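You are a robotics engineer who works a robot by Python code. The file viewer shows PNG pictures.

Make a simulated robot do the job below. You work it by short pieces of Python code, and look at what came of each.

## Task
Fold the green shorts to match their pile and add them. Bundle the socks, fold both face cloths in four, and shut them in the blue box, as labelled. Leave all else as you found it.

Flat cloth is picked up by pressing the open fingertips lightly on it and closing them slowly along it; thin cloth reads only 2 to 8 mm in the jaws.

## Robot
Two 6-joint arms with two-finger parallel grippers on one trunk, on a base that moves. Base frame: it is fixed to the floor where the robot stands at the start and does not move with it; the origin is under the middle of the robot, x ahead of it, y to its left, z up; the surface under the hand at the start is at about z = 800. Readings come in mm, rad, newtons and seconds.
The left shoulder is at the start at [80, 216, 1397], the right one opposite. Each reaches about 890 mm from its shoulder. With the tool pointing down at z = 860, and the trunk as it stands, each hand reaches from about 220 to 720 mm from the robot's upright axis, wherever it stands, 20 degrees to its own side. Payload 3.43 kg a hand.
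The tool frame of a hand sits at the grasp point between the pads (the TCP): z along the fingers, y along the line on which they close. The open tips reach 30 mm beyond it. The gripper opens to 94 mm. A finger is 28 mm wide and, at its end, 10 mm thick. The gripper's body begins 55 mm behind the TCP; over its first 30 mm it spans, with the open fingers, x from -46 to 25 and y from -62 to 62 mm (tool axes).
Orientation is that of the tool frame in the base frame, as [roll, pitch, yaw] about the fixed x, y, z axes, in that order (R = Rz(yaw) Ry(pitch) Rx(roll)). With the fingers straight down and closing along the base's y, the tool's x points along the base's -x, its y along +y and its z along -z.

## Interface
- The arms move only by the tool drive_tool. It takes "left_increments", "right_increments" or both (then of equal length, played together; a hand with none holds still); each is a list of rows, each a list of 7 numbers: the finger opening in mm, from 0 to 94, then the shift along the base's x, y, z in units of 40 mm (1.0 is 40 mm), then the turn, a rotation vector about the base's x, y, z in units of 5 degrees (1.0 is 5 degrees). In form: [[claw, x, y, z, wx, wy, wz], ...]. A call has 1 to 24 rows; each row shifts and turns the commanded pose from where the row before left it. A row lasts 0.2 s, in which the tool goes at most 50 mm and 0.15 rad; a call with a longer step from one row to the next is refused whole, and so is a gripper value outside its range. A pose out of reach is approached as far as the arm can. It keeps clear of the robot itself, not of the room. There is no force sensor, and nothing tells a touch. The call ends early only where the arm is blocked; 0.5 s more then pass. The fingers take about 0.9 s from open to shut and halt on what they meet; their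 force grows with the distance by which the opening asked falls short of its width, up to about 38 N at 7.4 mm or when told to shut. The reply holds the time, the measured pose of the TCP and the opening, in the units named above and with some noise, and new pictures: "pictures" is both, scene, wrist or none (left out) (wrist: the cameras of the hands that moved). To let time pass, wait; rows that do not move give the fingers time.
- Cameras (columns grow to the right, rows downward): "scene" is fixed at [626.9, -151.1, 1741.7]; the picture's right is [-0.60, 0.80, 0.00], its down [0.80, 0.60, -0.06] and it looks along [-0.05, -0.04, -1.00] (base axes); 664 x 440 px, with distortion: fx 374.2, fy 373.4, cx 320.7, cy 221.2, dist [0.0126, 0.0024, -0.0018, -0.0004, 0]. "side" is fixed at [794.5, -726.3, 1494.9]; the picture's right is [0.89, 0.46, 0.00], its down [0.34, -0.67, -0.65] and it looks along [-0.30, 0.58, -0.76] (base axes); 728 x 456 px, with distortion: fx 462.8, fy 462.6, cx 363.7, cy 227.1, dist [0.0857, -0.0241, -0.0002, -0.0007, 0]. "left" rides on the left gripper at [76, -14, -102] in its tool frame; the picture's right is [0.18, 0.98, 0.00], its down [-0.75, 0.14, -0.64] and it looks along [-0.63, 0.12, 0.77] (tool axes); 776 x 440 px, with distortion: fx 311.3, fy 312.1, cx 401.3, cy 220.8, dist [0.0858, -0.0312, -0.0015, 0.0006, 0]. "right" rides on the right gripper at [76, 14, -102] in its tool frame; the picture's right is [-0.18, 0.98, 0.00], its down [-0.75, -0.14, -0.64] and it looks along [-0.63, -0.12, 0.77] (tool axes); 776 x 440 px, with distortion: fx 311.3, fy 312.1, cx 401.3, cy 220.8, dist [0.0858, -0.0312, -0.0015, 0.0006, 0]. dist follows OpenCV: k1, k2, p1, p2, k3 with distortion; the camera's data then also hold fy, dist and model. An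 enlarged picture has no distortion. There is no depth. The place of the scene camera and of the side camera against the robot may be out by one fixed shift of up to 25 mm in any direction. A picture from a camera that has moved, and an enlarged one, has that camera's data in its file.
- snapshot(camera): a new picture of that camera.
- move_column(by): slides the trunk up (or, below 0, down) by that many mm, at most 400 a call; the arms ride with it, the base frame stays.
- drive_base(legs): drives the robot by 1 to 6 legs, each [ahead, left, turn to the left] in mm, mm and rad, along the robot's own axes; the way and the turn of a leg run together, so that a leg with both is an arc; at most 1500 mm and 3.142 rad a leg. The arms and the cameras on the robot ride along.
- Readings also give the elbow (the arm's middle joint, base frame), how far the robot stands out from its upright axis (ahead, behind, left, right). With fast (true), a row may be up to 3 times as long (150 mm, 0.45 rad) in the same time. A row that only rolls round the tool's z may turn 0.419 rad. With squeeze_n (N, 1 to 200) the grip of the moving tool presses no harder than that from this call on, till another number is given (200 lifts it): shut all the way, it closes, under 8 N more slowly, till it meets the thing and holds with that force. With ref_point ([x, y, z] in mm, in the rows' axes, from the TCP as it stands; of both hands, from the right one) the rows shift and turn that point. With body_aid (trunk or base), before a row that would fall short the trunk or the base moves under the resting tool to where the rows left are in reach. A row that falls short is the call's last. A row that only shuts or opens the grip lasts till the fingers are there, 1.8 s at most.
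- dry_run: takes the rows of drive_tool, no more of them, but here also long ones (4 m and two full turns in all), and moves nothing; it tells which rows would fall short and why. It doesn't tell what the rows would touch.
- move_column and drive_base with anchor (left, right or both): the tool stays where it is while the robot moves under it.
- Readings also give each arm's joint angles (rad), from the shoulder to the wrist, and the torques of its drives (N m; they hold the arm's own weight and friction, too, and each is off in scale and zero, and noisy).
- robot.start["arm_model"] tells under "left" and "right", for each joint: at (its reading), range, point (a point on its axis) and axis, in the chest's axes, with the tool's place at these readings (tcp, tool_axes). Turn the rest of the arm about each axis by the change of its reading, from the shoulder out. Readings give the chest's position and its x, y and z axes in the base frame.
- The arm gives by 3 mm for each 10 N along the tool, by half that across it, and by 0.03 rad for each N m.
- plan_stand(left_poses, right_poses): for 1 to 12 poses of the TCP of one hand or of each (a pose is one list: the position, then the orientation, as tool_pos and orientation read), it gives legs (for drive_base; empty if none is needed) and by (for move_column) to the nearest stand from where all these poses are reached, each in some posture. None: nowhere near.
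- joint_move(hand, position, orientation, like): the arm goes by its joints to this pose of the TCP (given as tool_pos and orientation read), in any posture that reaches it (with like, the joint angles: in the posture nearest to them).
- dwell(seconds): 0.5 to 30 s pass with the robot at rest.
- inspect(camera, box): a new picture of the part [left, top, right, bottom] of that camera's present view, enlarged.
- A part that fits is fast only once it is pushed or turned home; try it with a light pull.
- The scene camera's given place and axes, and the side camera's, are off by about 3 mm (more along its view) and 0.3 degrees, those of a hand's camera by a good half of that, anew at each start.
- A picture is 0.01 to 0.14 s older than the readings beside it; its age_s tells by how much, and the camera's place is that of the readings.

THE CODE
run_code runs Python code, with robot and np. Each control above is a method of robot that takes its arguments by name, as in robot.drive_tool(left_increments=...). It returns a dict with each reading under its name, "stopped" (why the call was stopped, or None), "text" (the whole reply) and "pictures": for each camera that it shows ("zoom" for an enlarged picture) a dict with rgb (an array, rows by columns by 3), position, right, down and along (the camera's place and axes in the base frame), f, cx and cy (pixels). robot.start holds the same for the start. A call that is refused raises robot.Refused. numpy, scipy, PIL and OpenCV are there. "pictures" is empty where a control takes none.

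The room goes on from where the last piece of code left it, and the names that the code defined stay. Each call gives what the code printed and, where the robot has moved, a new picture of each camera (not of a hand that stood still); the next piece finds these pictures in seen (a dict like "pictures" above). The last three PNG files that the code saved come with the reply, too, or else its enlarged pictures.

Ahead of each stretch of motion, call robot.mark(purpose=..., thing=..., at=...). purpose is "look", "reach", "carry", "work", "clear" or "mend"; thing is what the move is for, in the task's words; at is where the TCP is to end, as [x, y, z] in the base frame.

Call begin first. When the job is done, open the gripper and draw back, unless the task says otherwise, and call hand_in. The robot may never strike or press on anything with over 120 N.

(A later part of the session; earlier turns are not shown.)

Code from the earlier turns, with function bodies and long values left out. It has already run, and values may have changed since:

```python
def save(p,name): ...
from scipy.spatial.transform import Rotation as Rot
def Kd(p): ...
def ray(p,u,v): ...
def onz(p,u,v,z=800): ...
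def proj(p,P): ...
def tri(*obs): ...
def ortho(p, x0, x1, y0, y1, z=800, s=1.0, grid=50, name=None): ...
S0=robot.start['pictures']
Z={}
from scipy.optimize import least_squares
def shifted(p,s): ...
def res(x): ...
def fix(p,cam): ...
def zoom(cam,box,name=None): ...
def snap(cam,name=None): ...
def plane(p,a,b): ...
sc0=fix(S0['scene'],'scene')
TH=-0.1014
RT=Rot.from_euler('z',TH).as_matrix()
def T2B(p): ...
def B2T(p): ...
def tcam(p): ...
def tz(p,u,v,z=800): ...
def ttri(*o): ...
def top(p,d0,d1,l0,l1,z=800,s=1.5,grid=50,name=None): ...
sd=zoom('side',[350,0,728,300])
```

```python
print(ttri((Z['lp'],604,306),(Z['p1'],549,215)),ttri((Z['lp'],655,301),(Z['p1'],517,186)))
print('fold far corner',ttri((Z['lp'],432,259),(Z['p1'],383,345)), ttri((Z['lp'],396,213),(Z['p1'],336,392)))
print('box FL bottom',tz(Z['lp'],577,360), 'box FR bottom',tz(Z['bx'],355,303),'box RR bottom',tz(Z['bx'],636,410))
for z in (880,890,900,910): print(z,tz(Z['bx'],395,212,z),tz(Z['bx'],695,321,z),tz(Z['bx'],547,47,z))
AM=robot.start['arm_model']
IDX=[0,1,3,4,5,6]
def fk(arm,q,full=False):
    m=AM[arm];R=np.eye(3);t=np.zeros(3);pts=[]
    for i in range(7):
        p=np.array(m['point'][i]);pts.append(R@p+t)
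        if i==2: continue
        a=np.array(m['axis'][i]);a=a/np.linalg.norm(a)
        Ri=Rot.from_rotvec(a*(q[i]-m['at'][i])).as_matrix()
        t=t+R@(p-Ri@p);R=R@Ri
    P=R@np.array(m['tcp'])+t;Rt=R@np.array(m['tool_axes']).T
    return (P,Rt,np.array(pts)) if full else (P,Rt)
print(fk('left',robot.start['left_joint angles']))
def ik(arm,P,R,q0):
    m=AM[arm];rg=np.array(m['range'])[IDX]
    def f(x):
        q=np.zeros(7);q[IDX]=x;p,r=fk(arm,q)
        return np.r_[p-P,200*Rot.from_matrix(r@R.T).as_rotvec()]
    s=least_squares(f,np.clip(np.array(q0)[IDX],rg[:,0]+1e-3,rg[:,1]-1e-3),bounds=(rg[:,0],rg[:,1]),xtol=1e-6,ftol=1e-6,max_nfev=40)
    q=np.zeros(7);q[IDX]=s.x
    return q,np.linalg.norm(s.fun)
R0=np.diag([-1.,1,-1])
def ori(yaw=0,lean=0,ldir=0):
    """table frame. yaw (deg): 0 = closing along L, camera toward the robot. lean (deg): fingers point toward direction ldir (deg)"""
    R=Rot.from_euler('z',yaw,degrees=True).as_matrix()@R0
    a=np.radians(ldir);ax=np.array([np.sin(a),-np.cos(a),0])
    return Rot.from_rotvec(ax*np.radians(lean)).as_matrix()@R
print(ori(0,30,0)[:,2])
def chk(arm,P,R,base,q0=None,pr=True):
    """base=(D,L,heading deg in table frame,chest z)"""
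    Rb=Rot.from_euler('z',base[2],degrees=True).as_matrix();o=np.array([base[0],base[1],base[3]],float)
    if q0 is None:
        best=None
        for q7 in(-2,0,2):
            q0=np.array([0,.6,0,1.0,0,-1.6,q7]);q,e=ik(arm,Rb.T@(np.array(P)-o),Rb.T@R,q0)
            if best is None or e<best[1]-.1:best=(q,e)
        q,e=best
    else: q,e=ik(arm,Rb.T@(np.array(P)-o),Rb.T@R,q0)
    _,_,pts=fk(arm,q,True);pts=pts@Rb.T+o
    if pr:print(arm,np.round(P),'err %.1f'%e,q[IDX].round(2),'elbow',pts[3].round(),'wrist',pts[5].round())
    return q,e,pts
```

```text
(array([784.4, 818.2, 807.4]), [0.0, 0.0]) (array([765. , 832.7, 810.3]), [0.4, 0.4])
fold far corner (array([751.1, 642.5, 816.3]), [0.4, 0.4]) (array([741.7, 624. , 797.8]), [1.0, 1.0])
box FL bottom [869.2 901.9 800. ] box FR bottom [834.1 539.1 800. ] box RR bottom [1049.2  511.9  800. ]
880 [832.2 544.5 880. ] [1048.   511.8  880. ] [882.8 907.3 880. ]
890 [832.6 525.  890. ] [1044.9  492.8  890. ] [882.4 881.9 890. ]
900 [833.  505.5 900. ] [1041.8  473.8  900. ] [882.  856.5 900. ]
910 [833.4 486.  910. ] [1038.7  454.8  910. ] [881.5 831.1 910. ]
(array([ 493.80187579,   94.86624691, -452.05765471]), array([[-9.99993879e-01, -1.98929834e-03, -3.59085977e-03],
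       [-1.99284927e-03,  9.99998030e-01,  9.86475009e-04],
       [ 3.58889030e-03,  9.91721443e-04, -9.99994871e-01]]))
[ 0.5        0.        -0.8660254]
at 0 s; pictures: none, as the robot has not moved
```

```python
def aik(arm,P,R):
    """closed-form IK in chest axes, elbow down. returns q(7), elbow, wrist, margin"""
    sgn=1 if arm=='left' else -1
    S=np.array([79.7,215.6*sgn,0.2]);W=P-205*R[:,2];d=W-S
    az=np.arctan2(d[1],d[0]);rho=np.hypot(d[0],d[1]);dist=np.hypot(rho,d[2])
    a,b=364.3,319.9
    c=np.clip((a*a+dist*dist-b*b)/(2*a*dist),-1,1)
    pu=np.arctan2(d[2],rho)-np.arccos(c)
    h=np.array([np.cos(az),np.sin(az),0]);E=S+a*(h*np.cos(pu)+np.array([0,0,np.sin(pu)]))
    f=(W-E)/np.linalg.norm(W-E);pf=np.arctan2(f[2],f@h)+np.radians(6.7)
    fa=h*np.cos(pf)+np.array([0,0,np.sin(pf)])
    q6=np.arccos(np.clip(fa@R[:,2],-1,1))
    return dict(S=S,E=E,W=W,reach=a+b-dist,q6=2.007-q6,az=1.8675-abs(az),pu=pu)
print(aik('left',np.array([494.1,94.3,-451.5]),R0),aik('right',np.array([524.6,-362.3,-484.2]),R0))
def segd(a,b,c,d):
    t=np.linspace(0,1,9)[:,None];A=a+(b-a)*t;C=c+(d-c)*t
    return np.linalg.norm(A[:,None]-C[None],axis=2).min()
def caps(arm,P,R,k):
    cam=P+R@np.array([76,-14 if arm=='left' else 14,-102])
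    return [(k['S'],k['E'],58),(k['E'],k['W'],52),(k['W'],P-75*R[:,2],58),(cam,cam,30),(P-55*R[:,2],P+25*R[:,2],22)]
def evalp(base,L=None,Rr=None):
    Rb=Rot.from_euler('z',base[2],degrees=True).as_matrix();o=np.array([base[0],base[1],base[3]],float)
    out={};C={}
    for arm,x in(('left',L),('right',Rr)):
        if x is None: continue
        P=Rb.T@(np.array(x[0],float)-o);R=Rb.T@x[1];k=aik(arm,P,R);C[arm]=caps(arm,P,R,k)
        out[arm[0]+'reach']=k['reach'];out[arm[0]+'q6']=k['q6']*200;out[arm[0]+'az']=k['az']*200
        out[arm[0]+'elb']=k['E'][2]+base[3]-880 if (Rb@k['E'])[0]+base[0]>380 else 200
    if len(C)==2: out['clr']=min(segd(a,b,c,d)-r-s for a,b,r in C['left'] for c,d,s in C['right'])-20
    return out
def worst(base,poses):
    m={}
    for L,Rr in poses:
        for k,v in evalp(base,L,Rr).items(): m[k]=min(m.get(k,1e9),v)
    return min(m.values()),{k:int(v) for k,v in m.items()}
import itertools
res_=[]
for hd,cz,Lb in itertools.product((30,40,50,60,70),(1250,1300,1350,1397),range(50,400,50)):
    p1=[(([545,505,830],ori()),([960,385,830],ori())),(([545,340,1010],ori(0,20,hd)),([960,305,950],ori(0,15,hd)))]
    w,m=worst((230,Lb,hd,cz),p1);res_.append((round(w),hd,cz,Lb,m))
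for r in sorted(res_,key=lambda r:-r[0])[:12]:print(r)
res_=[]
for hd,cz,Lb in itertools.product((30,40,50,60,70),(1250,1300,1350,1397),range(-400,200,50)):
    p1=[(([545,-70,835],ori(0,30,80)),([960,45,835],ori(0,30,70))),(([545,100,1010],ori(0,20,hd)),([960,105,950],ori(0,20,hd)))]
    w,m=worst((230,Lb,hd,cz),p1);res_.append((round(w),hd,cz,Lb,m))
print()
for r in sorted(res_,key=lambda r:-r[0])[:12]:print(r)
```

```text
{'S': array([7.970e+01, 2.156e+02, 2.000e-01]), 'E': array([ 200.93235426,  180.11379206, -341.49860305]), 'W': array([ 494.1,   94.3, -246.5]), 'reach': np.float64(186.9053790759446), 'q6': np.float64(0.017755557381302634), 'az': np.float64(1.58274245532962), 'pu': np.float64(-1.2166976019643259)} {'S': array([ 7.970e+01, -2.156e+02,  2.000e-01]), 'E': array([ 224.72926245, -263.42151675, -330.54779753]), 'W': array([ 524.6, -362.3, -279.2]), 'reach': np.float64(138.74490560633683), 'q6': np.float64(0.15805722872627115), 'az': np.float64(1.5489896124739517), 'pu': np.float64(-1.1382457341168268)}
(6, 60, 1397, 150, {'lreach': 70, 'lq6': 6, 'laz': 141, 'lelb': 200, 'rreach': 6, 'rq6': 62, 'raz': 224, 'relb': 203, 'clr': 9})
(5, 70, 1397, 100, {'lreach': 22, 'lq6': 15, 'laz': 140, 'lelb': 200, 'rreach': 4, 'rq6': 58, 'raz': 191, 'relb': 207, 'clr': 10})
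(0, 50, 1397, 200, {'lreach': 112, 'lq6': 0, 'laz': 141, 'lelb': 200, 'rreach': 3, 'rq6': 67, 'raz': 256, 'relb': 204, 'clr': 7})
(-1, 70, 1350, 50, {'lreach': 25, 'lq6': -1, 'laz': 161, 'lelb': 200, 'rreach': 5, 'rq6': 43, 'raz': 209, 'relb': 177, 'clr': 48})
(-5, 40, 1397, 250, {'lreach': 148, 'lq6': -4, 'laz': 140, 'lelb': 200, 'rreach': -4, 'rq6': 74, 'raz': 287, 'relb': 208, 'clr': 2})
(-9, 70, 1350, 100, {'lreach': 47, 'lq6': -8, 'laz': 140, 'lelb': 200, 'rreach': 28, 'rq6': 33, 'raz': 191, 'relb': 167, 'clr': 10})
(-13, 60, 1350, 100, {'lreach': 80, 'lq6': -13, 'laz': 165, 'lelb': 200, 'rreach': 7, 'rq6': 46, 'raz': 242, 'relb': 173, 'clr': 47})
(-15, 60, 1397, 100, {'lreach': 54, 'lq6': 12, 'laz': 165, 'lelb': 200, 'rreach': -15, 'rq6': 71, 'raz': 242, 'relb': 213, 'clr': 45})
(-16, 30, 1397, 300, {'lreach': 177, 'lq6': -6, 'laz': 139, 'lelb': 200, 'rreach': -16, 'rq6': 82, 'raz': 317, 'relb': 217, 'clr': -5})
(-18, 50, 1397, 150, {'lreach': 101, 'lq6': 4, 'laz': 166, 'lelb': 200, 'rreach': -17, 'rq6': 76, 'raz': 275, 'relb': 213, 'clr': 42})
(-18, 60, 1350, 50, {'lreach': 59, 'lq6': -6, 'laz': 188, 'lelb': 200, 'rreach': -17, 'rq6': 56, 'raz': 259, 'relb': 186, 'clr': 81})
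(-18, 70, 1397, 50, {'lreach': 1, 'lq6': 22, 'laz': 161, 'lelb': 200, 'rreach': -17, 'rq6': 68, 'raz': 209, 'relb': 217, 'clr': 46})

(26, 70, 1397, -300, {'lreach': 74, 'lq6': 43, 'laz': 120, 'lelb': 200, 'rreach': 31, 'rq6': 123, 'raz': 226, 'relb': 227, 'clr': 25})
(21, 60, 1397, -250, {'lreach': 88, 'lq6': 27, 'laz': 120, 'lelb': 200, 'rreach': 33, 'rq6': 123, 'raz': 257, 'relb': 226, 'clr': 21})
(19, 70, 1350, -350, {'lreach': 102, 'lq6': 31, 'laz': 142, 'lelb': 200, 'rreach': 35, 'rq6': 119, 'raz': 242, 'relb': 194, 'clr': 19})
(18, 50, 1397, -200, {'lreach': 95, 'lq6': 17, 'laz': 120, 'lelb': 200, 'rreach': 29, 'rq6': 126, 'raz': 287, 'relb': 230, 'clr': 21})
(18, 70, 1300, -400, {'lreach': 125, 'lq6': 21, 'laz': 162, 'lelb': 200, 'rreach': 18, 'rq6': 124, 'raz': 257, 'relb': 167, 'clr': 26})
(13, 60, 1350, -350, {'lreach': 126, 'lq6': 20, 'laz': 165, 'lelb': 200, 'rreach': 13, 'rq6': 151, 'raz': 288, 'relb': 227, 'clr': 51})
(13, 60, 1397, -300, {'lreach': 94, 'lq6': 36, 'laz': 142, 'lelb': 200, 'rreach': 13, 'rq6': 147, 'raz': 274, 'relb': 256, 'clr': 59})
(11, 40, 1397, -150, {'lreach': 97, 'lq6': 11, 'laz': 120, 'lelb': 200, 'rreach': 22, 'rq6': 130, 'raz': 314, 'relb': 241, 'clr': 27})
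(11, 50, 1397, -250, {'lreach': 108, 'lq6': 23, 'laz': 141, 'lelb': 200, 'rreach': 10, 'rq6': 148, 'raz': 303, 'relb': 262, 'clr': 59})
(11, 60, 1350, -300, {'lreach': 124, 'lq6': 10, 'laz': 142, 'lelb': 200, 'rreach': 39, 'rq6': 117, 'raz': 274, 'relb': 192, 'clr': 13})
(11, 70, 1397, -350, {'lreach': 74, 'lq6': 54, 'laz': 142, 'lelb': 200, 'rreach': 11, 'rq6': 151, 'raz': 242, 'relb': 261, 'clr': 66})
(8, 30, 1397, -100, {'lreach': 93, 'lq6': 7, 'laz': 123, 'lelb': 200, 'rreach': 9, 'rq6': 136, 'raz': 340, 'relb': 264, 'clr': 46})
at 0 s; pictures: none, as the robot has not moved
```

```python
from scipy.spatial.transform import Slerp
from scipy.interpolate import PchipInterpolator
ST={'r':robot.start}
def upd(r):
    ST['r']=r
    if r.get('stopped'): print('STOPPED:',r['stopped'])
    return r
def pose(arm):
    r=ST['r'];R=RT.T@Rot.from_euler('xyz',r[arm+'_orientation']).as_matrix();P=B2T(r[arm+'_tool_pos'])
    return P,R
def tip(arm):
    P,R=pose(arm);return P+30*R[:,2]
def basep():
    r=ST['r'];c=B2T(r['chest position']);ax=np.array(r['chest axes'])[0]
    return np.array([c[0],c[1],np.degrees(np.arctan2(ax[1],ax[0])-TH),c[2]])
def status():
    r=ST['r']
    for a in('left','right'):
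        P,R=pose(a);print(a,'tip',tip(a).round(1),'dir',R[:,2].round(2),'x',R[:,0].round(2),'w',r[a+'_gripper_width'],'q',np.round(r[a+'_joint angles'],2)[IDX],'tq',np.round(r[a+'_joint torques'],2)[[1,3,5]])
    print('base',basep().round(1),'clock',r['clock'])
def leg_to(D,L,hd,frm=None):
    b=basep() if frm is None else frm
    th=np.radians(hd-b[2]);d=Rot.from_euler('z',-b[2],degrees=True).apply([D-b[0],L-b[1],0])[:2]
    if abs(th)>1e-4:
        V=np.array([[np.sin(th),-(1-np.cos(th))],[1-np.cos(th),np.sin(th)]])/th;d=np.linalg.solve(V,d)
    return [float(d[0]),float(d[1]),float(th)]
def ride(P,b0,b1):
    l=Rot.from_euler('z',-b0[2],degrees=True).apply(np.array(P)-[b0[0],b0[1],0])
    return Rot.from_euler('z',b1[2],degrees=True).apply(l)+[b1[0],b1[1],0]
def mark(purpose,thing,at): robot.mark(purpose=purpose,thing=thing,at=[float(round(x,1)) for x in T2B(at)])
status()
lg=leg_to(230,200,50);print(lg)
mark('reach','green shorts',ride(pose('left')[0],basep(),(230,200,50)))
r=upd(robot.drive_base(legs=[[x*.6 for x in lg]]));print(r['text']);status()
snap('left','a.png');
```

```text
left tip [482.4 143.8 915.2] dir [-0.  0. -1.] x [-0.99 -0.1   0.  ] w 94.0 q [-0.28  0.25  1.73  0.   -1.99  0.29] tq [10.79  8.61 -0.14]
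right tip [ 559.1 -307.4  882.5] dir [ 0. -0. -1.] x [-0.99 -0.1   0.  ] w 94.0 q [ 0.32  0.33  1.52  0.   -1.85 -0.32] tq [16.87  7.45 -0.08]
base [ 3.0000e-01 -1.0000e-01  5.8000e+00  1.3971e+03] clock 0.0
[304.0989730792302, 71.05754048881887, 0.7712646259971647]
clock: 2.8
left_tool_pos: [568.3, 392.5, 944.4]
left_orientation: [-3.142, -0.003, -2.67]
left_gripper_width: 94.0
left_joint angles: [-0.284, 0.255, 0.0, 1.733, 0.0, -1.988, 0.286]
left_joint torques: [-1.03, 10.78, 0.52, 8.35, 0.05, -0.14, -0.1]
left_elbow: [268.0, 336.0, 1056.0]
right_tool_pos: [801.9, -0.9, 912.2]
right_orientation: [3.142, 0.0, -2.672]
right_gripper_width: 94.0
right_joint angles: [0.319, 0.33, 0.0, 1.517, 0.0, -1.848, -0.319]
right_joint torques: [0.7, 16.99, -0.29, 6.88, -0.12, -0.06, 0.14]
right_elbow: [489.0, -49.0, 1067.0]
trunk travel left (down, up): [-729.0, 111.0]
robot x, y, heading: [169.1, 84.9, 0.47]
stands out: [570.0, 390.0, 380.0, 420.0]
chest position: [170.4, 85.0, 1397.1]
chest axes: [[0.8916, 0.4527, -0.001], [-0.4527, 0.8916, -0.0002], [0.0008, 0.0007, 1.0]]
left tip [525.6 448.  914.4] dir [-0. -0. -1.] x [-0.84 -0.54  0.  ] w 94.0 q [-0.28  0.26  1.73  0.   -1.99  0.29] tq [10.78  8.35 -0.14]
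right tip [797.9  80.3 882.2] dir [ 0. -0. -1.] x [-0.84 -0.54 -0.  ] w 94.0 q [ 0.32  0.33  1.52  0.   -1.85 -0.32] tq [16.99  6.88 -0.06]
base [ 160.9  101.8   32.7 1397.1] clock 2.8
at 3 s; pictures: scene, right, left, side, a.png
```

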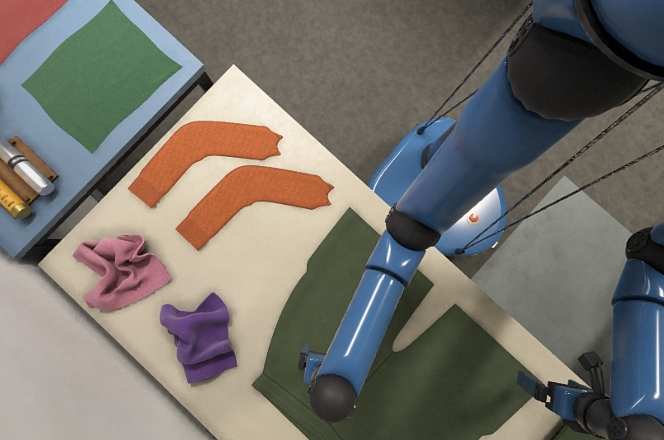

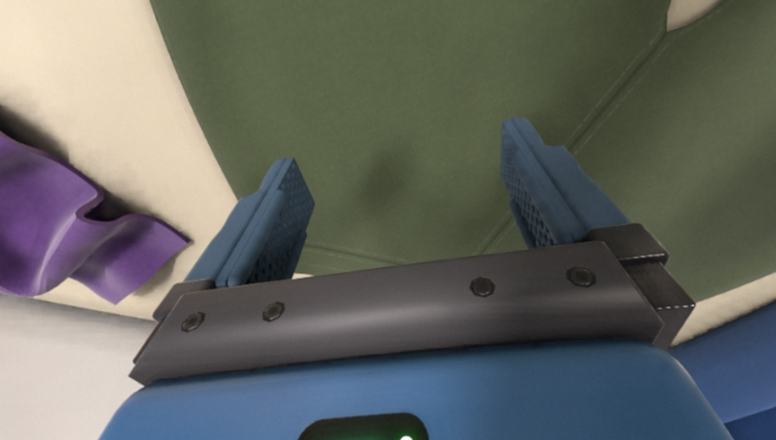

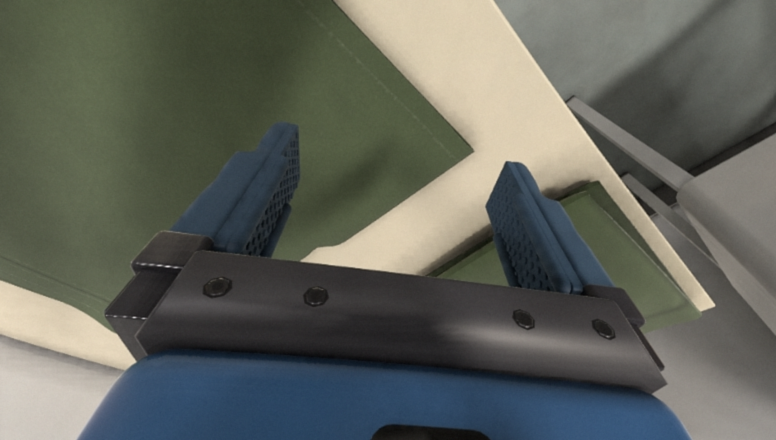

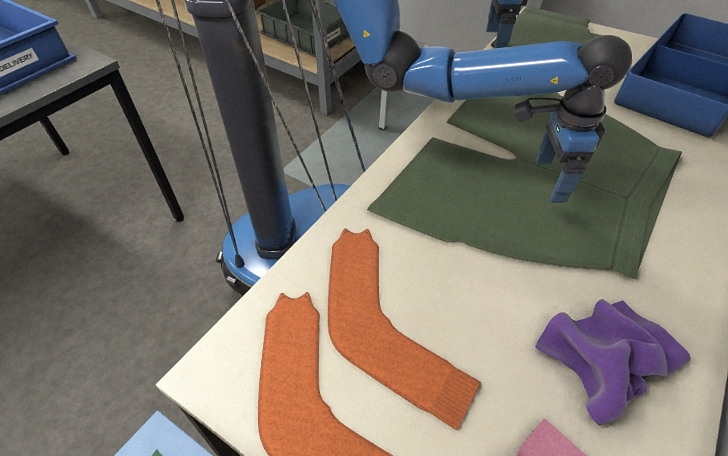

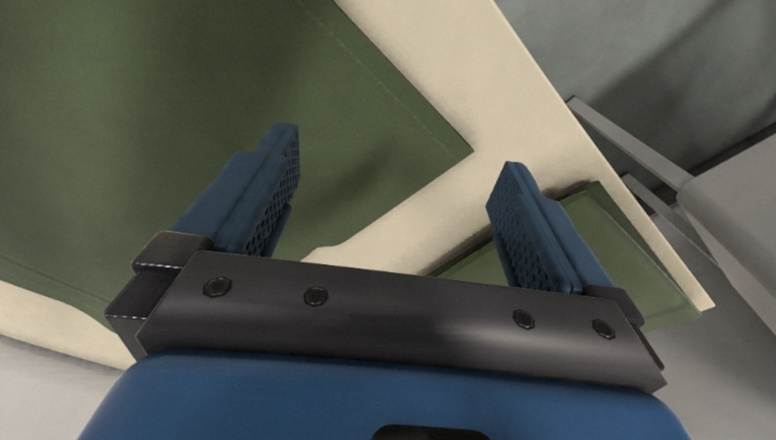

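```python
l1=seen['left'];r1=seen['right']
Z['l2']=zoom('left',[530,160,730,350],'a.png')
Z['cb']=zoom('side',[130,0,400,300],'b.png')
Z['cs']=zoom('scene',[360,60,664,290],'c.png')
print('hem corner',ttri((l1,473,151),(S0['left'],761,233)),tz(l1,473,151,803))
```

```text
hem corner (array([517. , 524.4, 804.8]), [0.9, 0.9]) [518.3 525.2 803. ]
at 3 s; pictures: a.png, b.png, c.png
```

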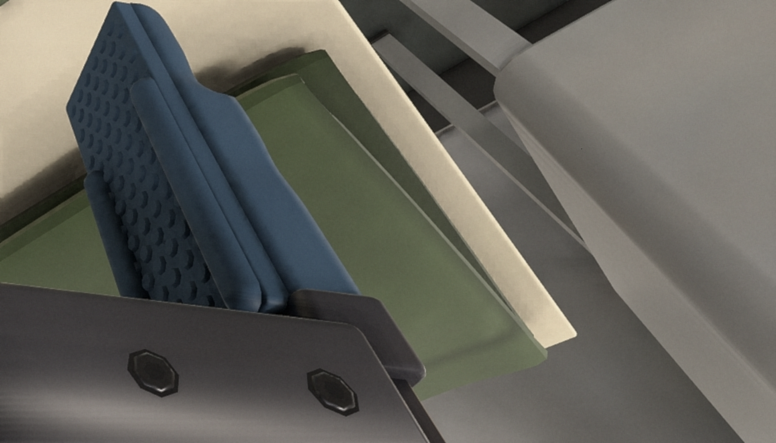

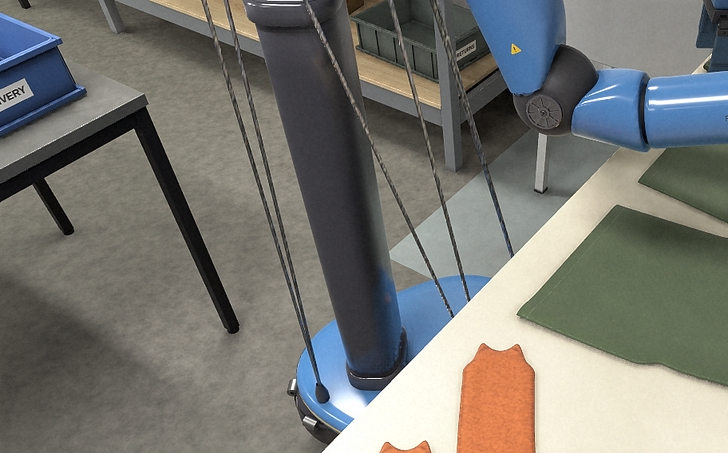

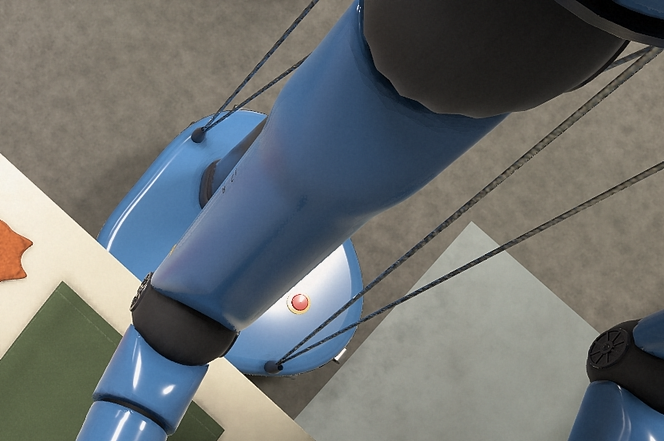

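```python
print('pile top fold near',ttri((Z['l2'],301,78),(Z['p2'],154,262)),ttri((Z['l2'],301,78),(Z['p3'],279,197)))
print('pile waist near',ttri((Z['l2'],545,353),(Z['p2'],357,39)))
print('pile lower fold near',ttri((Z['l2'],323,50),(Z['p3'],293,181)))
print('table corner',ttri((Z['l2'],576,335),(Z['p2'],345,47)))
c=np.array(ST['r']['chest position'])
print('anchor',tri((Z['cb'],322,395),(Z['cs'],198,135))[0]-c*[1,1,0], onz(Z['cs'],272,367,280)-c*[1,1,0])
for sc in [((280,363),(660,50)),((280,363),(664,164))]:
  for si in [((513,256),(437,0)),((468,300),(388,0)),((452,316),(305,0))]:
    n1,d1=plane(Z['cs'],*sc);n2,d2=plane(Z['cb'],*si)
    print([(np.linalg.solve(np.array([n1,n2,[0,0,1]]),[d1,d2,z])-c*[1,1,0]).round() for z in (300,800,1200)])
for sc in [((203,130),(317,0)),((203,130),(305,57))]:
  for si in [((318,380),(202,0)),((318,380),(226,0))]:
    n1,d1=plane(Z['cs'],*sc);n2,d2=plane(Z['cb'],*si)
    print([(np.linalg.solve(np.array([n1,n2,[0,0,1]]),[d1,d2,z])-c*[1,1,0]).round() for z in (300,800,1200)])
```

```text
pile top fold near (array([474.8, 617.1, 824.8]), [2.3, 2.3]) (array([471.5, 622.2, 820.4]), [2.6, 2.6])
pile waist near (array([467.4, 901. , 812. ]), [2.3, 2.3])
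pile lower fold near (array([458.8, 639.4, 797.6]), [3.7, 3.7])
table corner (array([448.6, 956.5, 782.6]), [2.1, 2.1])
anchor [-154.32087033 -202.39587813  273.85517718] [148.5291545  198.95132737 280.        ]
[array([137., 201., 300.]), array([ 90.,  85., 800.]), array([  52.,   -8., 1200.])]
[array([-82., 257., 300.]), array([-58., 123., 800.]), array([ -38.,   15., 1200.])]
[array([-230.,  295.,  300.]), array([-276.,  178.,  800.]), array([-313.,   85., 1200.])]
[array([138., 200., 300.]), array([ 43., 144., 800.]), array([ -33.,   99., 1200.])]
[array([-156.,  345.,  300.]), array([-160.,  244.,  800.]), array([-163.,  163., 1200.])]
[array([-452.,  491.,  300.]), array([-592.,  456.,  800.]), array([-703.,  429., 1200.])]
[array([-156., -201.,  300.]), array([-141., -202.,  800.]), array([-128., -203., 1200.])]
[array([-157., -200.,  300.]), array([-113., -204.,  800.]), array([ -78., -207., 1200.])]
[array([-156., -201.,  300.]), array([-227., -129.,  800.]), array([-285.,  -71., 1200.])]
[array([-158., -200.,  300.]), array([-178., -144.,  800.]), array([-195., -100., 1200.])]
at 3 s; pictures: none, as the robot has not moved
```

```python
np.set_printoptions(suppress=True)
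def drive(D,L,hd,**k):
    r=upd(robot.drive_base(legs=[leg_to(D,L,hd)],**k));return r
drive(226,205,50);status();print(ST['r']['stands out'])
```

```text
left tip [473.  641.9 914.2] dir [-0. -0. -1.] x [-0.65 -0.76  0.  ] w 94.0 q [-0.28  0.26  1.73  0.   -1.99  0.29] tq [10.72  8.16 -0.19]
right tip [840.5 369.1 882.2] dir [ 0. -0. -1.] x [-0.65 -0.76  0.  ] w 94.0 q [ 0.32  0.33  1.52  0.   -1.85 -0.32] tq [16.84  7.43  0.05]
base [ 224.5  204.9   49.6 1397.1] clock 5.0
[570.0, 380.0, 330.0, 420.0]
at 5 s; pictures: scene, right, left, side
```

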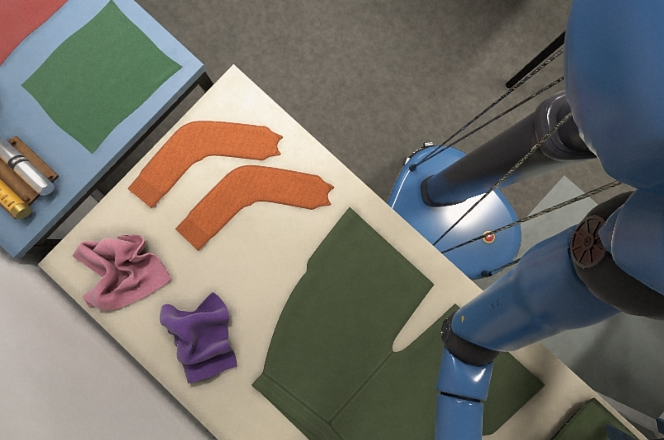

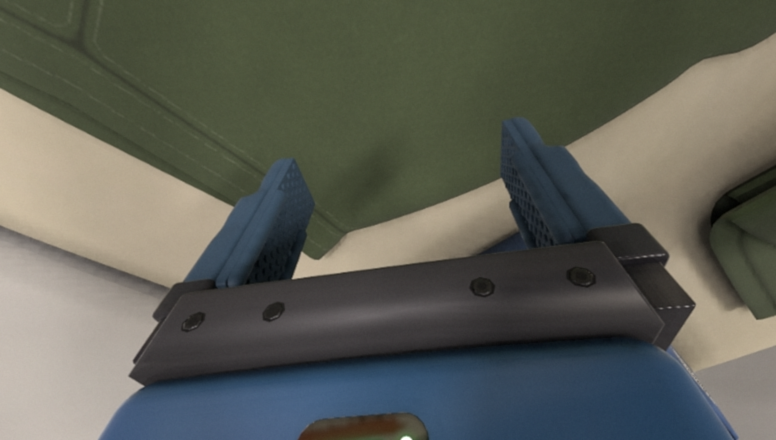

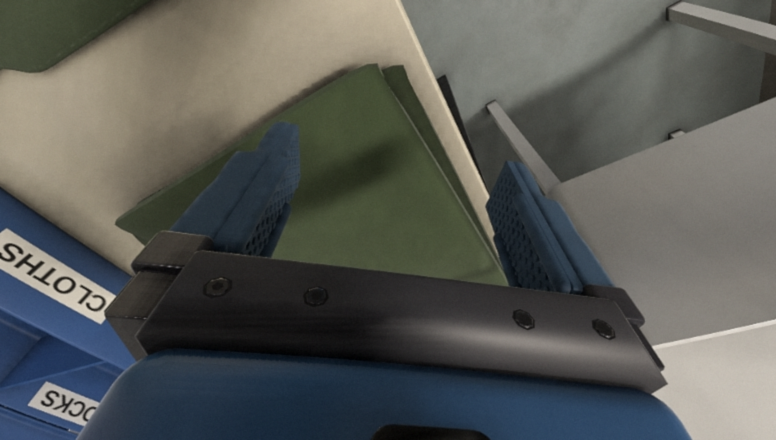

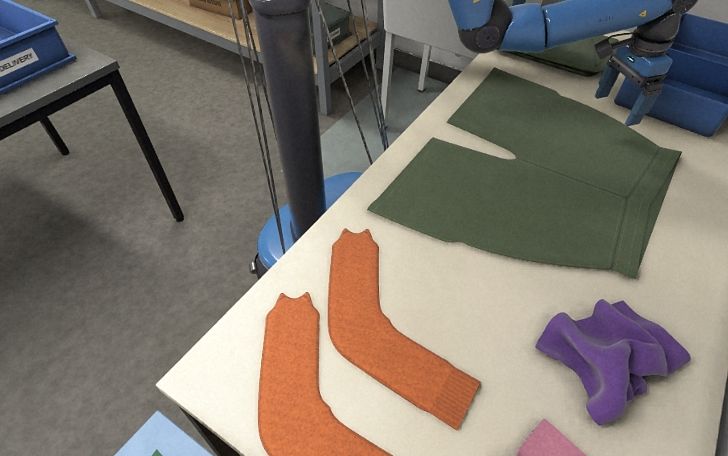

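```python
l2=seen['left'];r2=seen['right']
top(r2,650,1100,150,750,z=803,s=1.8,name='a.png')
Z['l3']=zoom('left',[80,20,520,300],'b.png')
Z['r3']=zoom('right',[640,120,776,400],'c.png')
```

```text
at 5 s; pictures: a.png, b.png, c.png
```

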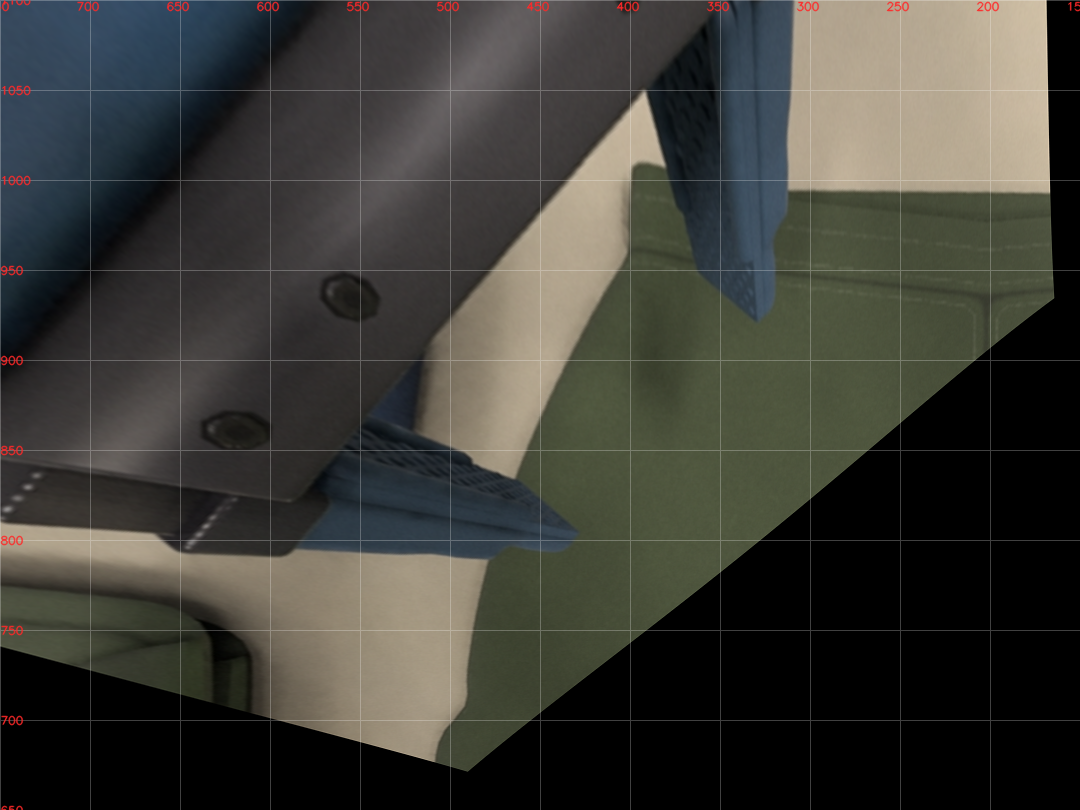

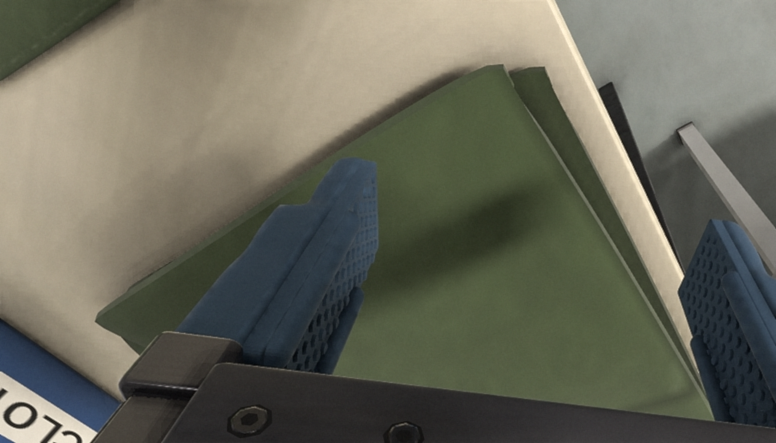

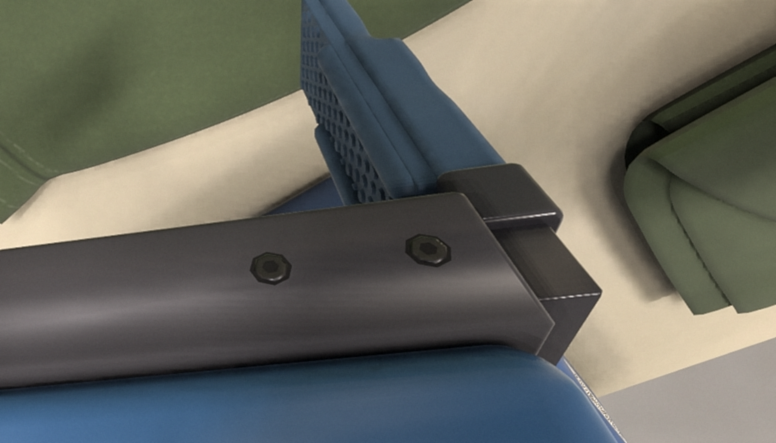

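```python
print('pile fold near',ttri((Z['l3'],502,66),(Z['p3'],279,197)),ttri((Z['l3'],502,66),(Z['p2'],154,262)),'far',ttri((Z['l3'],96,320),(Z['p1'],383,358)))
print('hem corners',ttri((Z['r3'],692,314),(Z['p1'],549,215)),ttri((Z['r3'],738,313),(Z['p1'],517,186)))
CMD={};CLAW={'left':94.,'right':94.}
def sync():
    for a in('left','right'): CMD[a]=pose(a)
sync()
def curve(arm,wps):
    P,R=CMD[arm];T=[P+30*R[:,2]];Rs=[R];C=[CLAW[arm]]
    for w in wps:
        T.append(np.array(w[0],float) if w[0] is not None else T[-1]);Rs.append(w[1] if len(w)>1 and w[1] is not None else Rs[-1]);C.append(w[2] if len(w)>2 and w[2] is not None else C[-1])
    return np.array(T),Rs,np.array(C,float)
def plan(left=None,right=None,v=36,w=0.12,n=None,ease=True):
    """waypoints (tip,R,claw) in table axes; equal count for both hands"""
    cs={a:curve(a,x) for a,x in(('left',left),('right',right)) if x}
    k=len(next(iter(cs.values()))[0])
    dur=np.zeros(k-1)
    for T,Rs,C in cs.values():
        assert len(T)==k
        for i in range(k-1):
            ang=Rot.from_matrix(Rs[i+1]@Rs[i].T).magnitude()
            dur[i]=max(dur[i],np.linalg.norm(T[i+1]-T[i])/v,ang/w,abs(C[i+1]-C[i])/25,.3)
    t=np.r_[0,np.cumsum(dur)]
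    N=n or max(2,int(np.ceil(t[-1]*(1.2 if ease else 1)+(1 if ease else 0))))
    while True:
        s=np.arange(N+1)/N
        if ease:
            m=min(2.0,N/3);vel=np.minimum(1,np.minimum((np.arange(N)+.7)/(m+.2),(N-np.arange(N)-.3)/(m+.2)));s=np.r_[0,np.cumsum(vel)]/vel.sum()
        ts=np.clip(s*t[-1],0,t[-1]);out={};ok=True
        for a,(T,Rs,C) in cs.items():
            Tp=PchipInterpolator(t,T)(ts);Rp=Slerp(t,Rot.from_matrix(np.array(Rs)))(ts).as_matrix();Cp=np.interp(ts,t,C)
            last=C[0]
            for i in range(1,N+1):
                if Cp[i]!=C[-1] and (abs(Cp[i]-last)<3.2 or abs(Cp[i]-C[-1])<3.2): Cp[i]=last
                last=Cp[i]
            Pp=Tp-30*Rp[:,:,2];rows=[]
            for i in range(N):
                d=T2B(Pp[i+1]-Pp[i]);rv=T2B(Rot.from_matrix(Rp[i+1]@Rp[i].T).as_rotvec())
                if np.linalg.norm(d)>49 or np.linalg.norm(rv)>.147: ok=False
                rows.append([float(round(Cp[i+1],2))]+[float(x) for x in d/40]+[float(x) for x in np.degrees(rv)/5])
            out[a]=dict(rows=rows,P=Pp,R=Rp,C=Cp)
        if ok: return out
        N+=1
def check(pl,base=None,dry=True):
    b=basep() if base is None else base
    N=len(next(iter(pl.values()))['rows'])
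    ps=[tuple((pl[a]['P'][i],pl[a]['R'][i]) if a in pl else CMD[a] for a in('left','right')) for i in range(N+1)]
    print('rows',N,worst(b,ps)[1])
    if dry and base is None:
        kw={a+'_increments':x['rows'][:24] for a,x in pl.items()}
        print(robot.dry_run(**kw)['text'][:900])
def run(pl,**k):
    N=len(next(iter(pl.values()))['rows']);i=0
    nc=int(np.ceil(N/24));sz=int(np.ceil(N/nc))
    while i<N:
        j=min(N,i+sz)
        r=upd(robot.drive_tool(**{a+'_increments':x['rows'][i:j] for a,x in pl.items()},**k))
        for a,x in pl.items():
            CMD[a]=(x['P'][j],x['R'][j]);CLAW[a]=float(x['rows'][j-1][0])
        bad=False
        for a in pl:
            e=pose(a)[0]-CMD[a][0];ea=np.degrees(Rot.from_matrix(pose(a)[1]@CMD[a][1].T).magnitude())
            if j==N or np.linalg.norm(e)>8: print(a,'err',e.round(1),'%.1f deg'%ea,'w',r[a+'_gripper_width'])
            if np.linalg.norm(e)>10: bad=True
        if r['stopped'] or bad:
            print('ABORT at',j,r['text'][:600]);sync();return False
        i=j
    return True
def go(left=None,right=None,v=36,w=0.12,n=None,ease=True,**k):
    return run(plan(left,right,v,w,n,ease),**k)
def drive(D,L,hd,**k):
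    r=upd(robot.drive_base(legs=[leg_to(D,L,hd)],**k));sync();return r
def column(by,**k):
    r=upd(robot.move_column(by=by,**k));sync();return r
pl=plan(left=[([520,540,880],ori(18),60),([540,494,820],ori(0),44)],right=[([930,372,860],ori(18,5,0),60),([972,372,821],ori(0,8,0),44)])
check(pl)
```

```text
pile fold near (array([472.7, 611. , 837.8]), [0.2, 0.2]) (array([476.1, 613.5, 827.6]), [1.8, 1.8]) far (array([754.3, 613.2, 823.2]), [2.5, 2.5])
hem corners (array([781.4, 859.6, 789.1]), [1.4, 1.4]) (array([762. , 844.3, 805.5]), [2.5, 2.5])
rows 10 {'lreach': 128, 'lq6': 3, 'laz': 241, 'lelb': 200, 'rreach': 30, 'rq6': 31, 'raz': 291, 'relb': 186, 'clr': 159}
every row is in reach
at 5 s; pictures: scene, side
```

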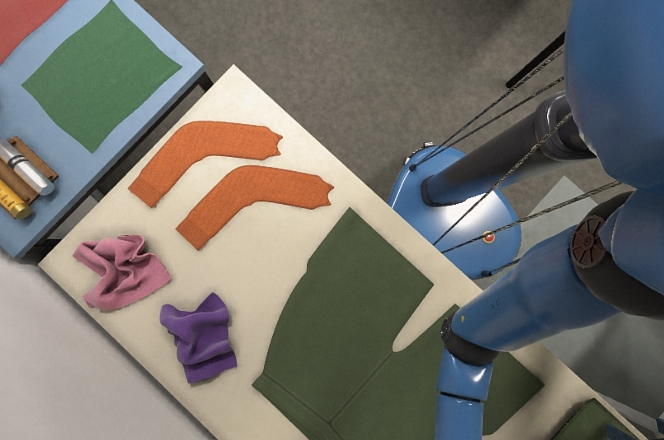

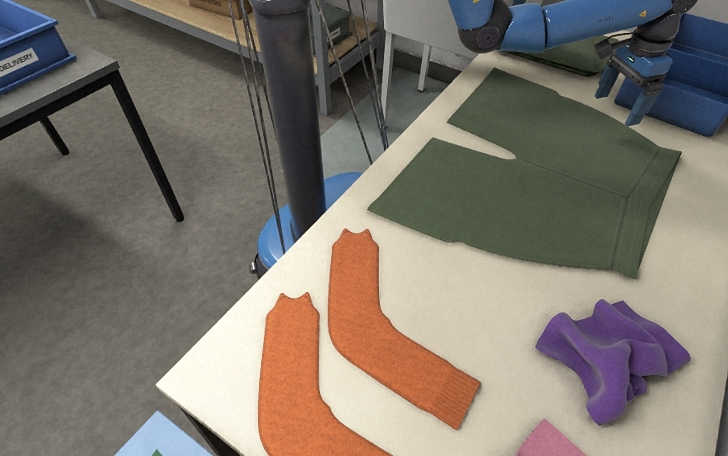

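```python
mark('reach','green shorts',[540,494,830])
go(left=[([520,540,880],ori(18),60),([540,494,820],ori(0),44)],right=[([930,372,860],ori(18,4,0),60),([972,372,821],ori(0,5,0),44)])
status()
top(snap('left'),460,660,400,600,z=803,s=3,grid=20,name='a.png')
top(snap('right'),880,1080,280,480,z=803,s=3,grid=20,name='b.png');
```

```text
left err [ 0.3 -1.6  0.3] 0.2 deg w 44.0
right err [ 0.3 -1.4  0.1] 0.2 deg w 44.0
left tip [540.4 492.4 820.3] dir [ 0. -0. -1.] x [-1.  0. -0.] w 44.0 q [-0.66  0.23  1.47  0.   -1.7  -0.21] tq [ 9.9   8.65 -0.15]
right tip [972.3 370.6 821.1] dir [ 0.09  0.   -1.  ] x [-1.   -0.   -0.09] w 44.0 q [ 0.42  0.69  0.72 -0.04 -1.33  0.45] tq [22.11  6.93  0.  ]
base [ 224.3  203.    49.6 1397.1] clock 7.4
at 7 s; pictures: scene, right, left, side, a.png, b.png
```

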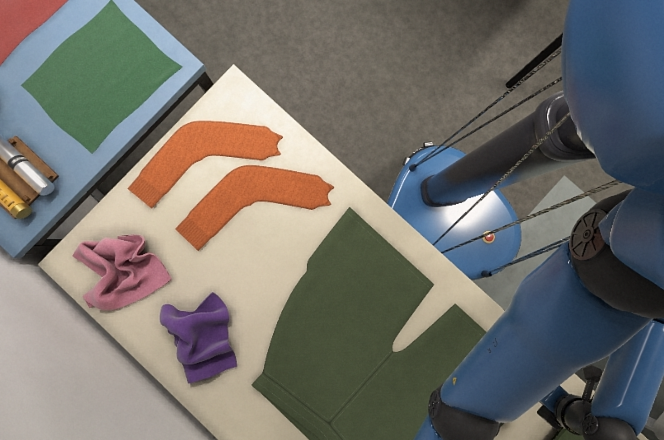

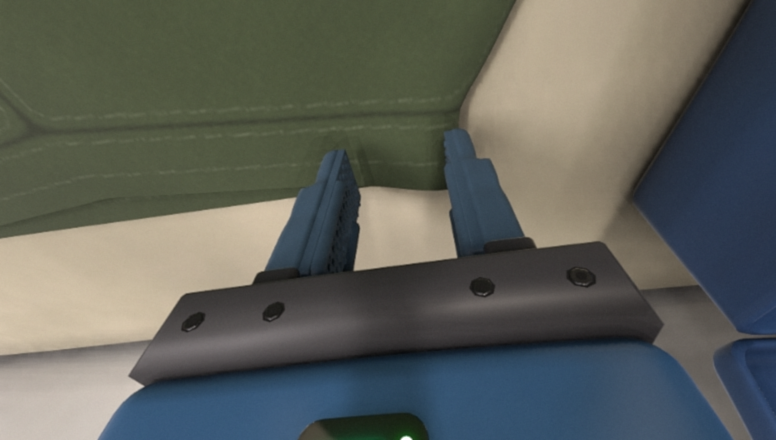

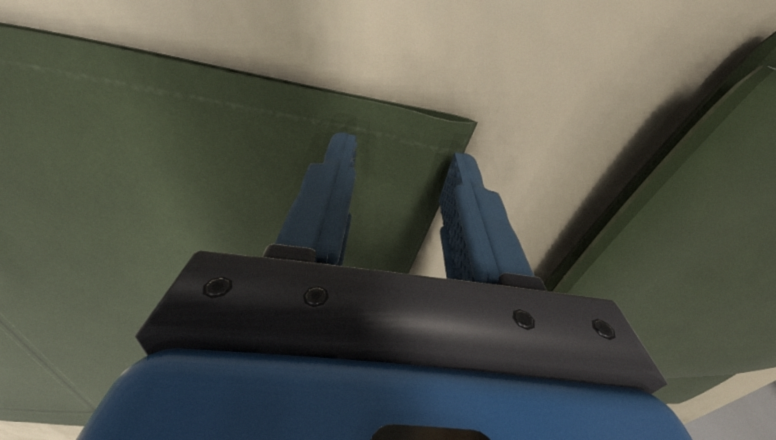

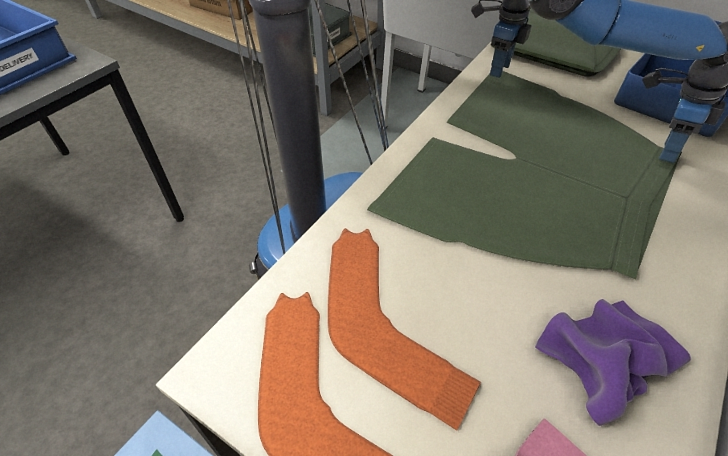

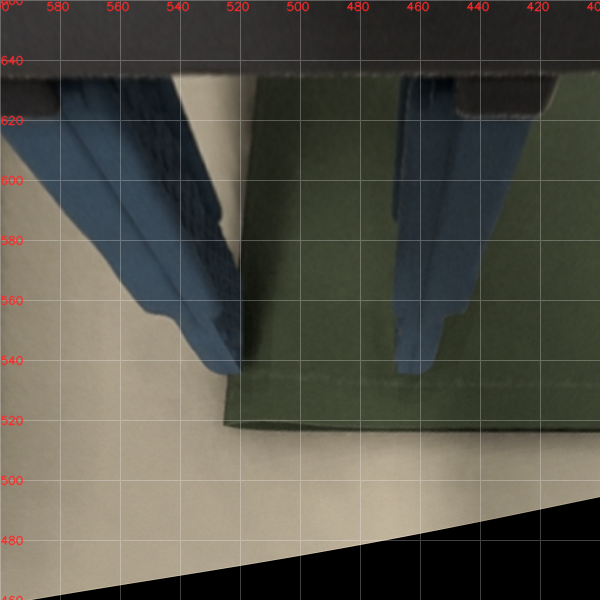

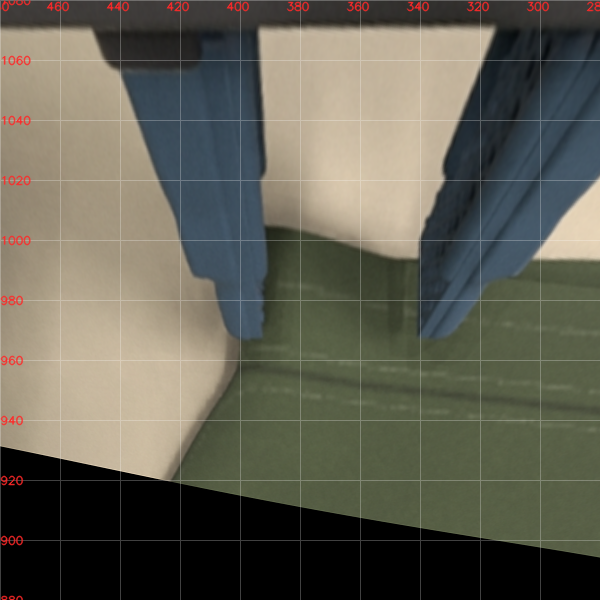

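```python
go(left=[([540,496,801],ori(0),44)],right=[([972,373,802],ori(0,5,0),44)],n=4)
status()
print(ST['r']['left_joint torques'],ST['r']['right_joint torques'])
```

```text
left err [-0.4 -1.8  1.7] 0.3 deg w 44.0
right err [ 0.1 -1.6  2.6] 0.2 deg w 44.0
left tip [539.8 494.1 802.7] dir [ 0. -0. -1.] x [-1.  0. -0.] w 44.0 q [-0.65  0.23  1.41  0.   -1.64 -0.21] tq [ 9.42  7.33 -0.28]
right tip [972.1 371.4 804.6] dir [ 0.09 -0.   -1.  ] x [-1.    0.   -0.09] w 44.0 q [ 0.41  0.74  0.58 -0.04 -1.24  0.47] tq [19.78  6.09  0.19]
base [ 223.5  202.3   49.6 1397.3] clock 8.7
[-0.93, 9.42, 0.37, 7.33, -0.06, -0.28, -0.05] [-0.24, 19.78, 0.37, 6.09, 0.04, 0.19, 0.03]
at 9 s; pictures: scene, right, left, side
```

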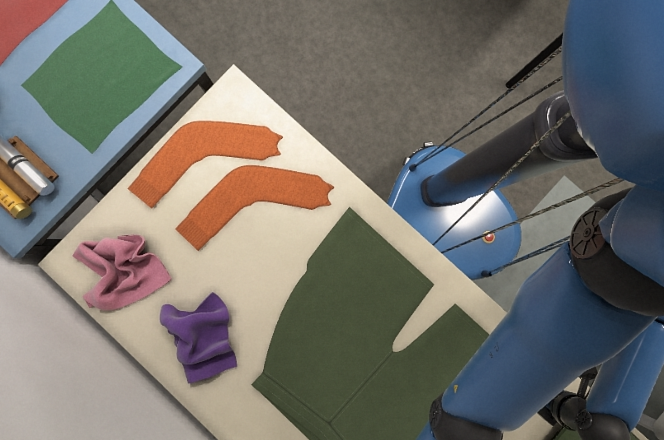

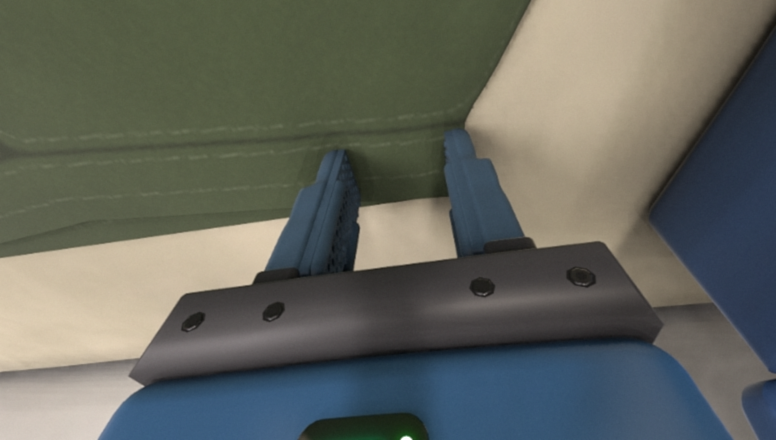

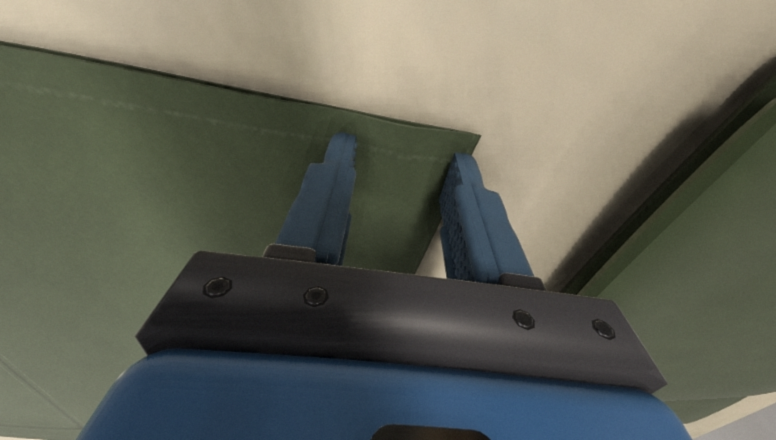

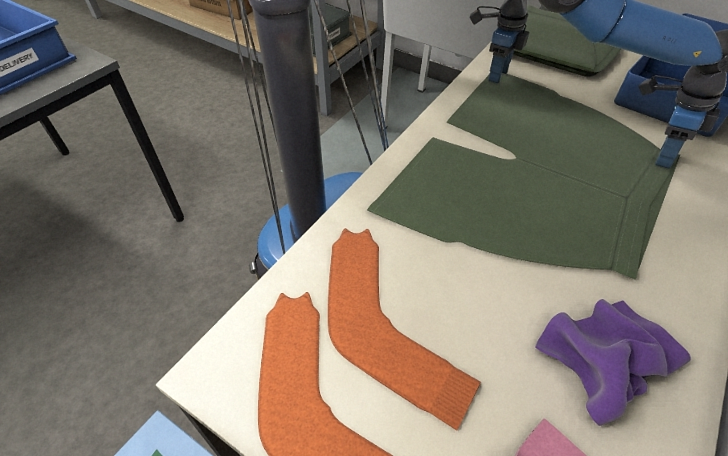

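```python
def pinch(shift,step=6,dz=0,hold=3):
    """shift: arm -> total tip shift (table axes) while closing"""
    n=max(int(np.ceil(CLAW[a]/step)) for a in shift);pl={}
    for a,sh in shift.items():
        sh=np.array(sh,float);c0=CLAW[a];rows=[];P=[CMD[a][0]]
        for i in range(n+hold):
            c=max(0.,c0*(1-(i+1)/n));d=sh/n if 1<=i<=n else np.zeros(3)
            rows.append([float(round(c,2))]+[float(x) for x in T2B(d)/40]+[0.,0.,0.]);P.append(P[-1]+d)
        pl[a]=dict(rows=rows,P=np.array(P),R=np.array([CMD[a][1]]*len(P)))
    return run(pl)
mark('work','green shorts',[540,476,831])
pinch({'left':[0,-18,0],'right':[0,-18,0]})
status()
zoom('left',[280,60,540,280],'a.png');zoom('right',[270,70,530,290],'b.png');
```

```text
left err [-0.2 -1.3  1.7] 0.3 deg w 2.4
right err [0.1 0.7 3.1] 0.2 deg w 6.4
left tip [539.9 476.7 802.7] dir [ 0.  0. -1.] x [-1.  0. -0.] w 2.4 q [-0.7   0.22  1.42 -0.   -1.64 -0.17] tq [ 8.24  7.37 -0.31]
right tip [972.1 355.8 805.1] dir [ 0.09  0.   -1.  ] x [-1.    0.   -0.09] w 6.4 q [ 0.44  0.69  0.68 -0.03 -1.28  0.43] tq [19.34  5.51  0.23]
base [ 223.1  203.    49.6 1397.2] clock 11.4
at 11 s; pictures: scene, right, left, side, a.png, b.png
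```

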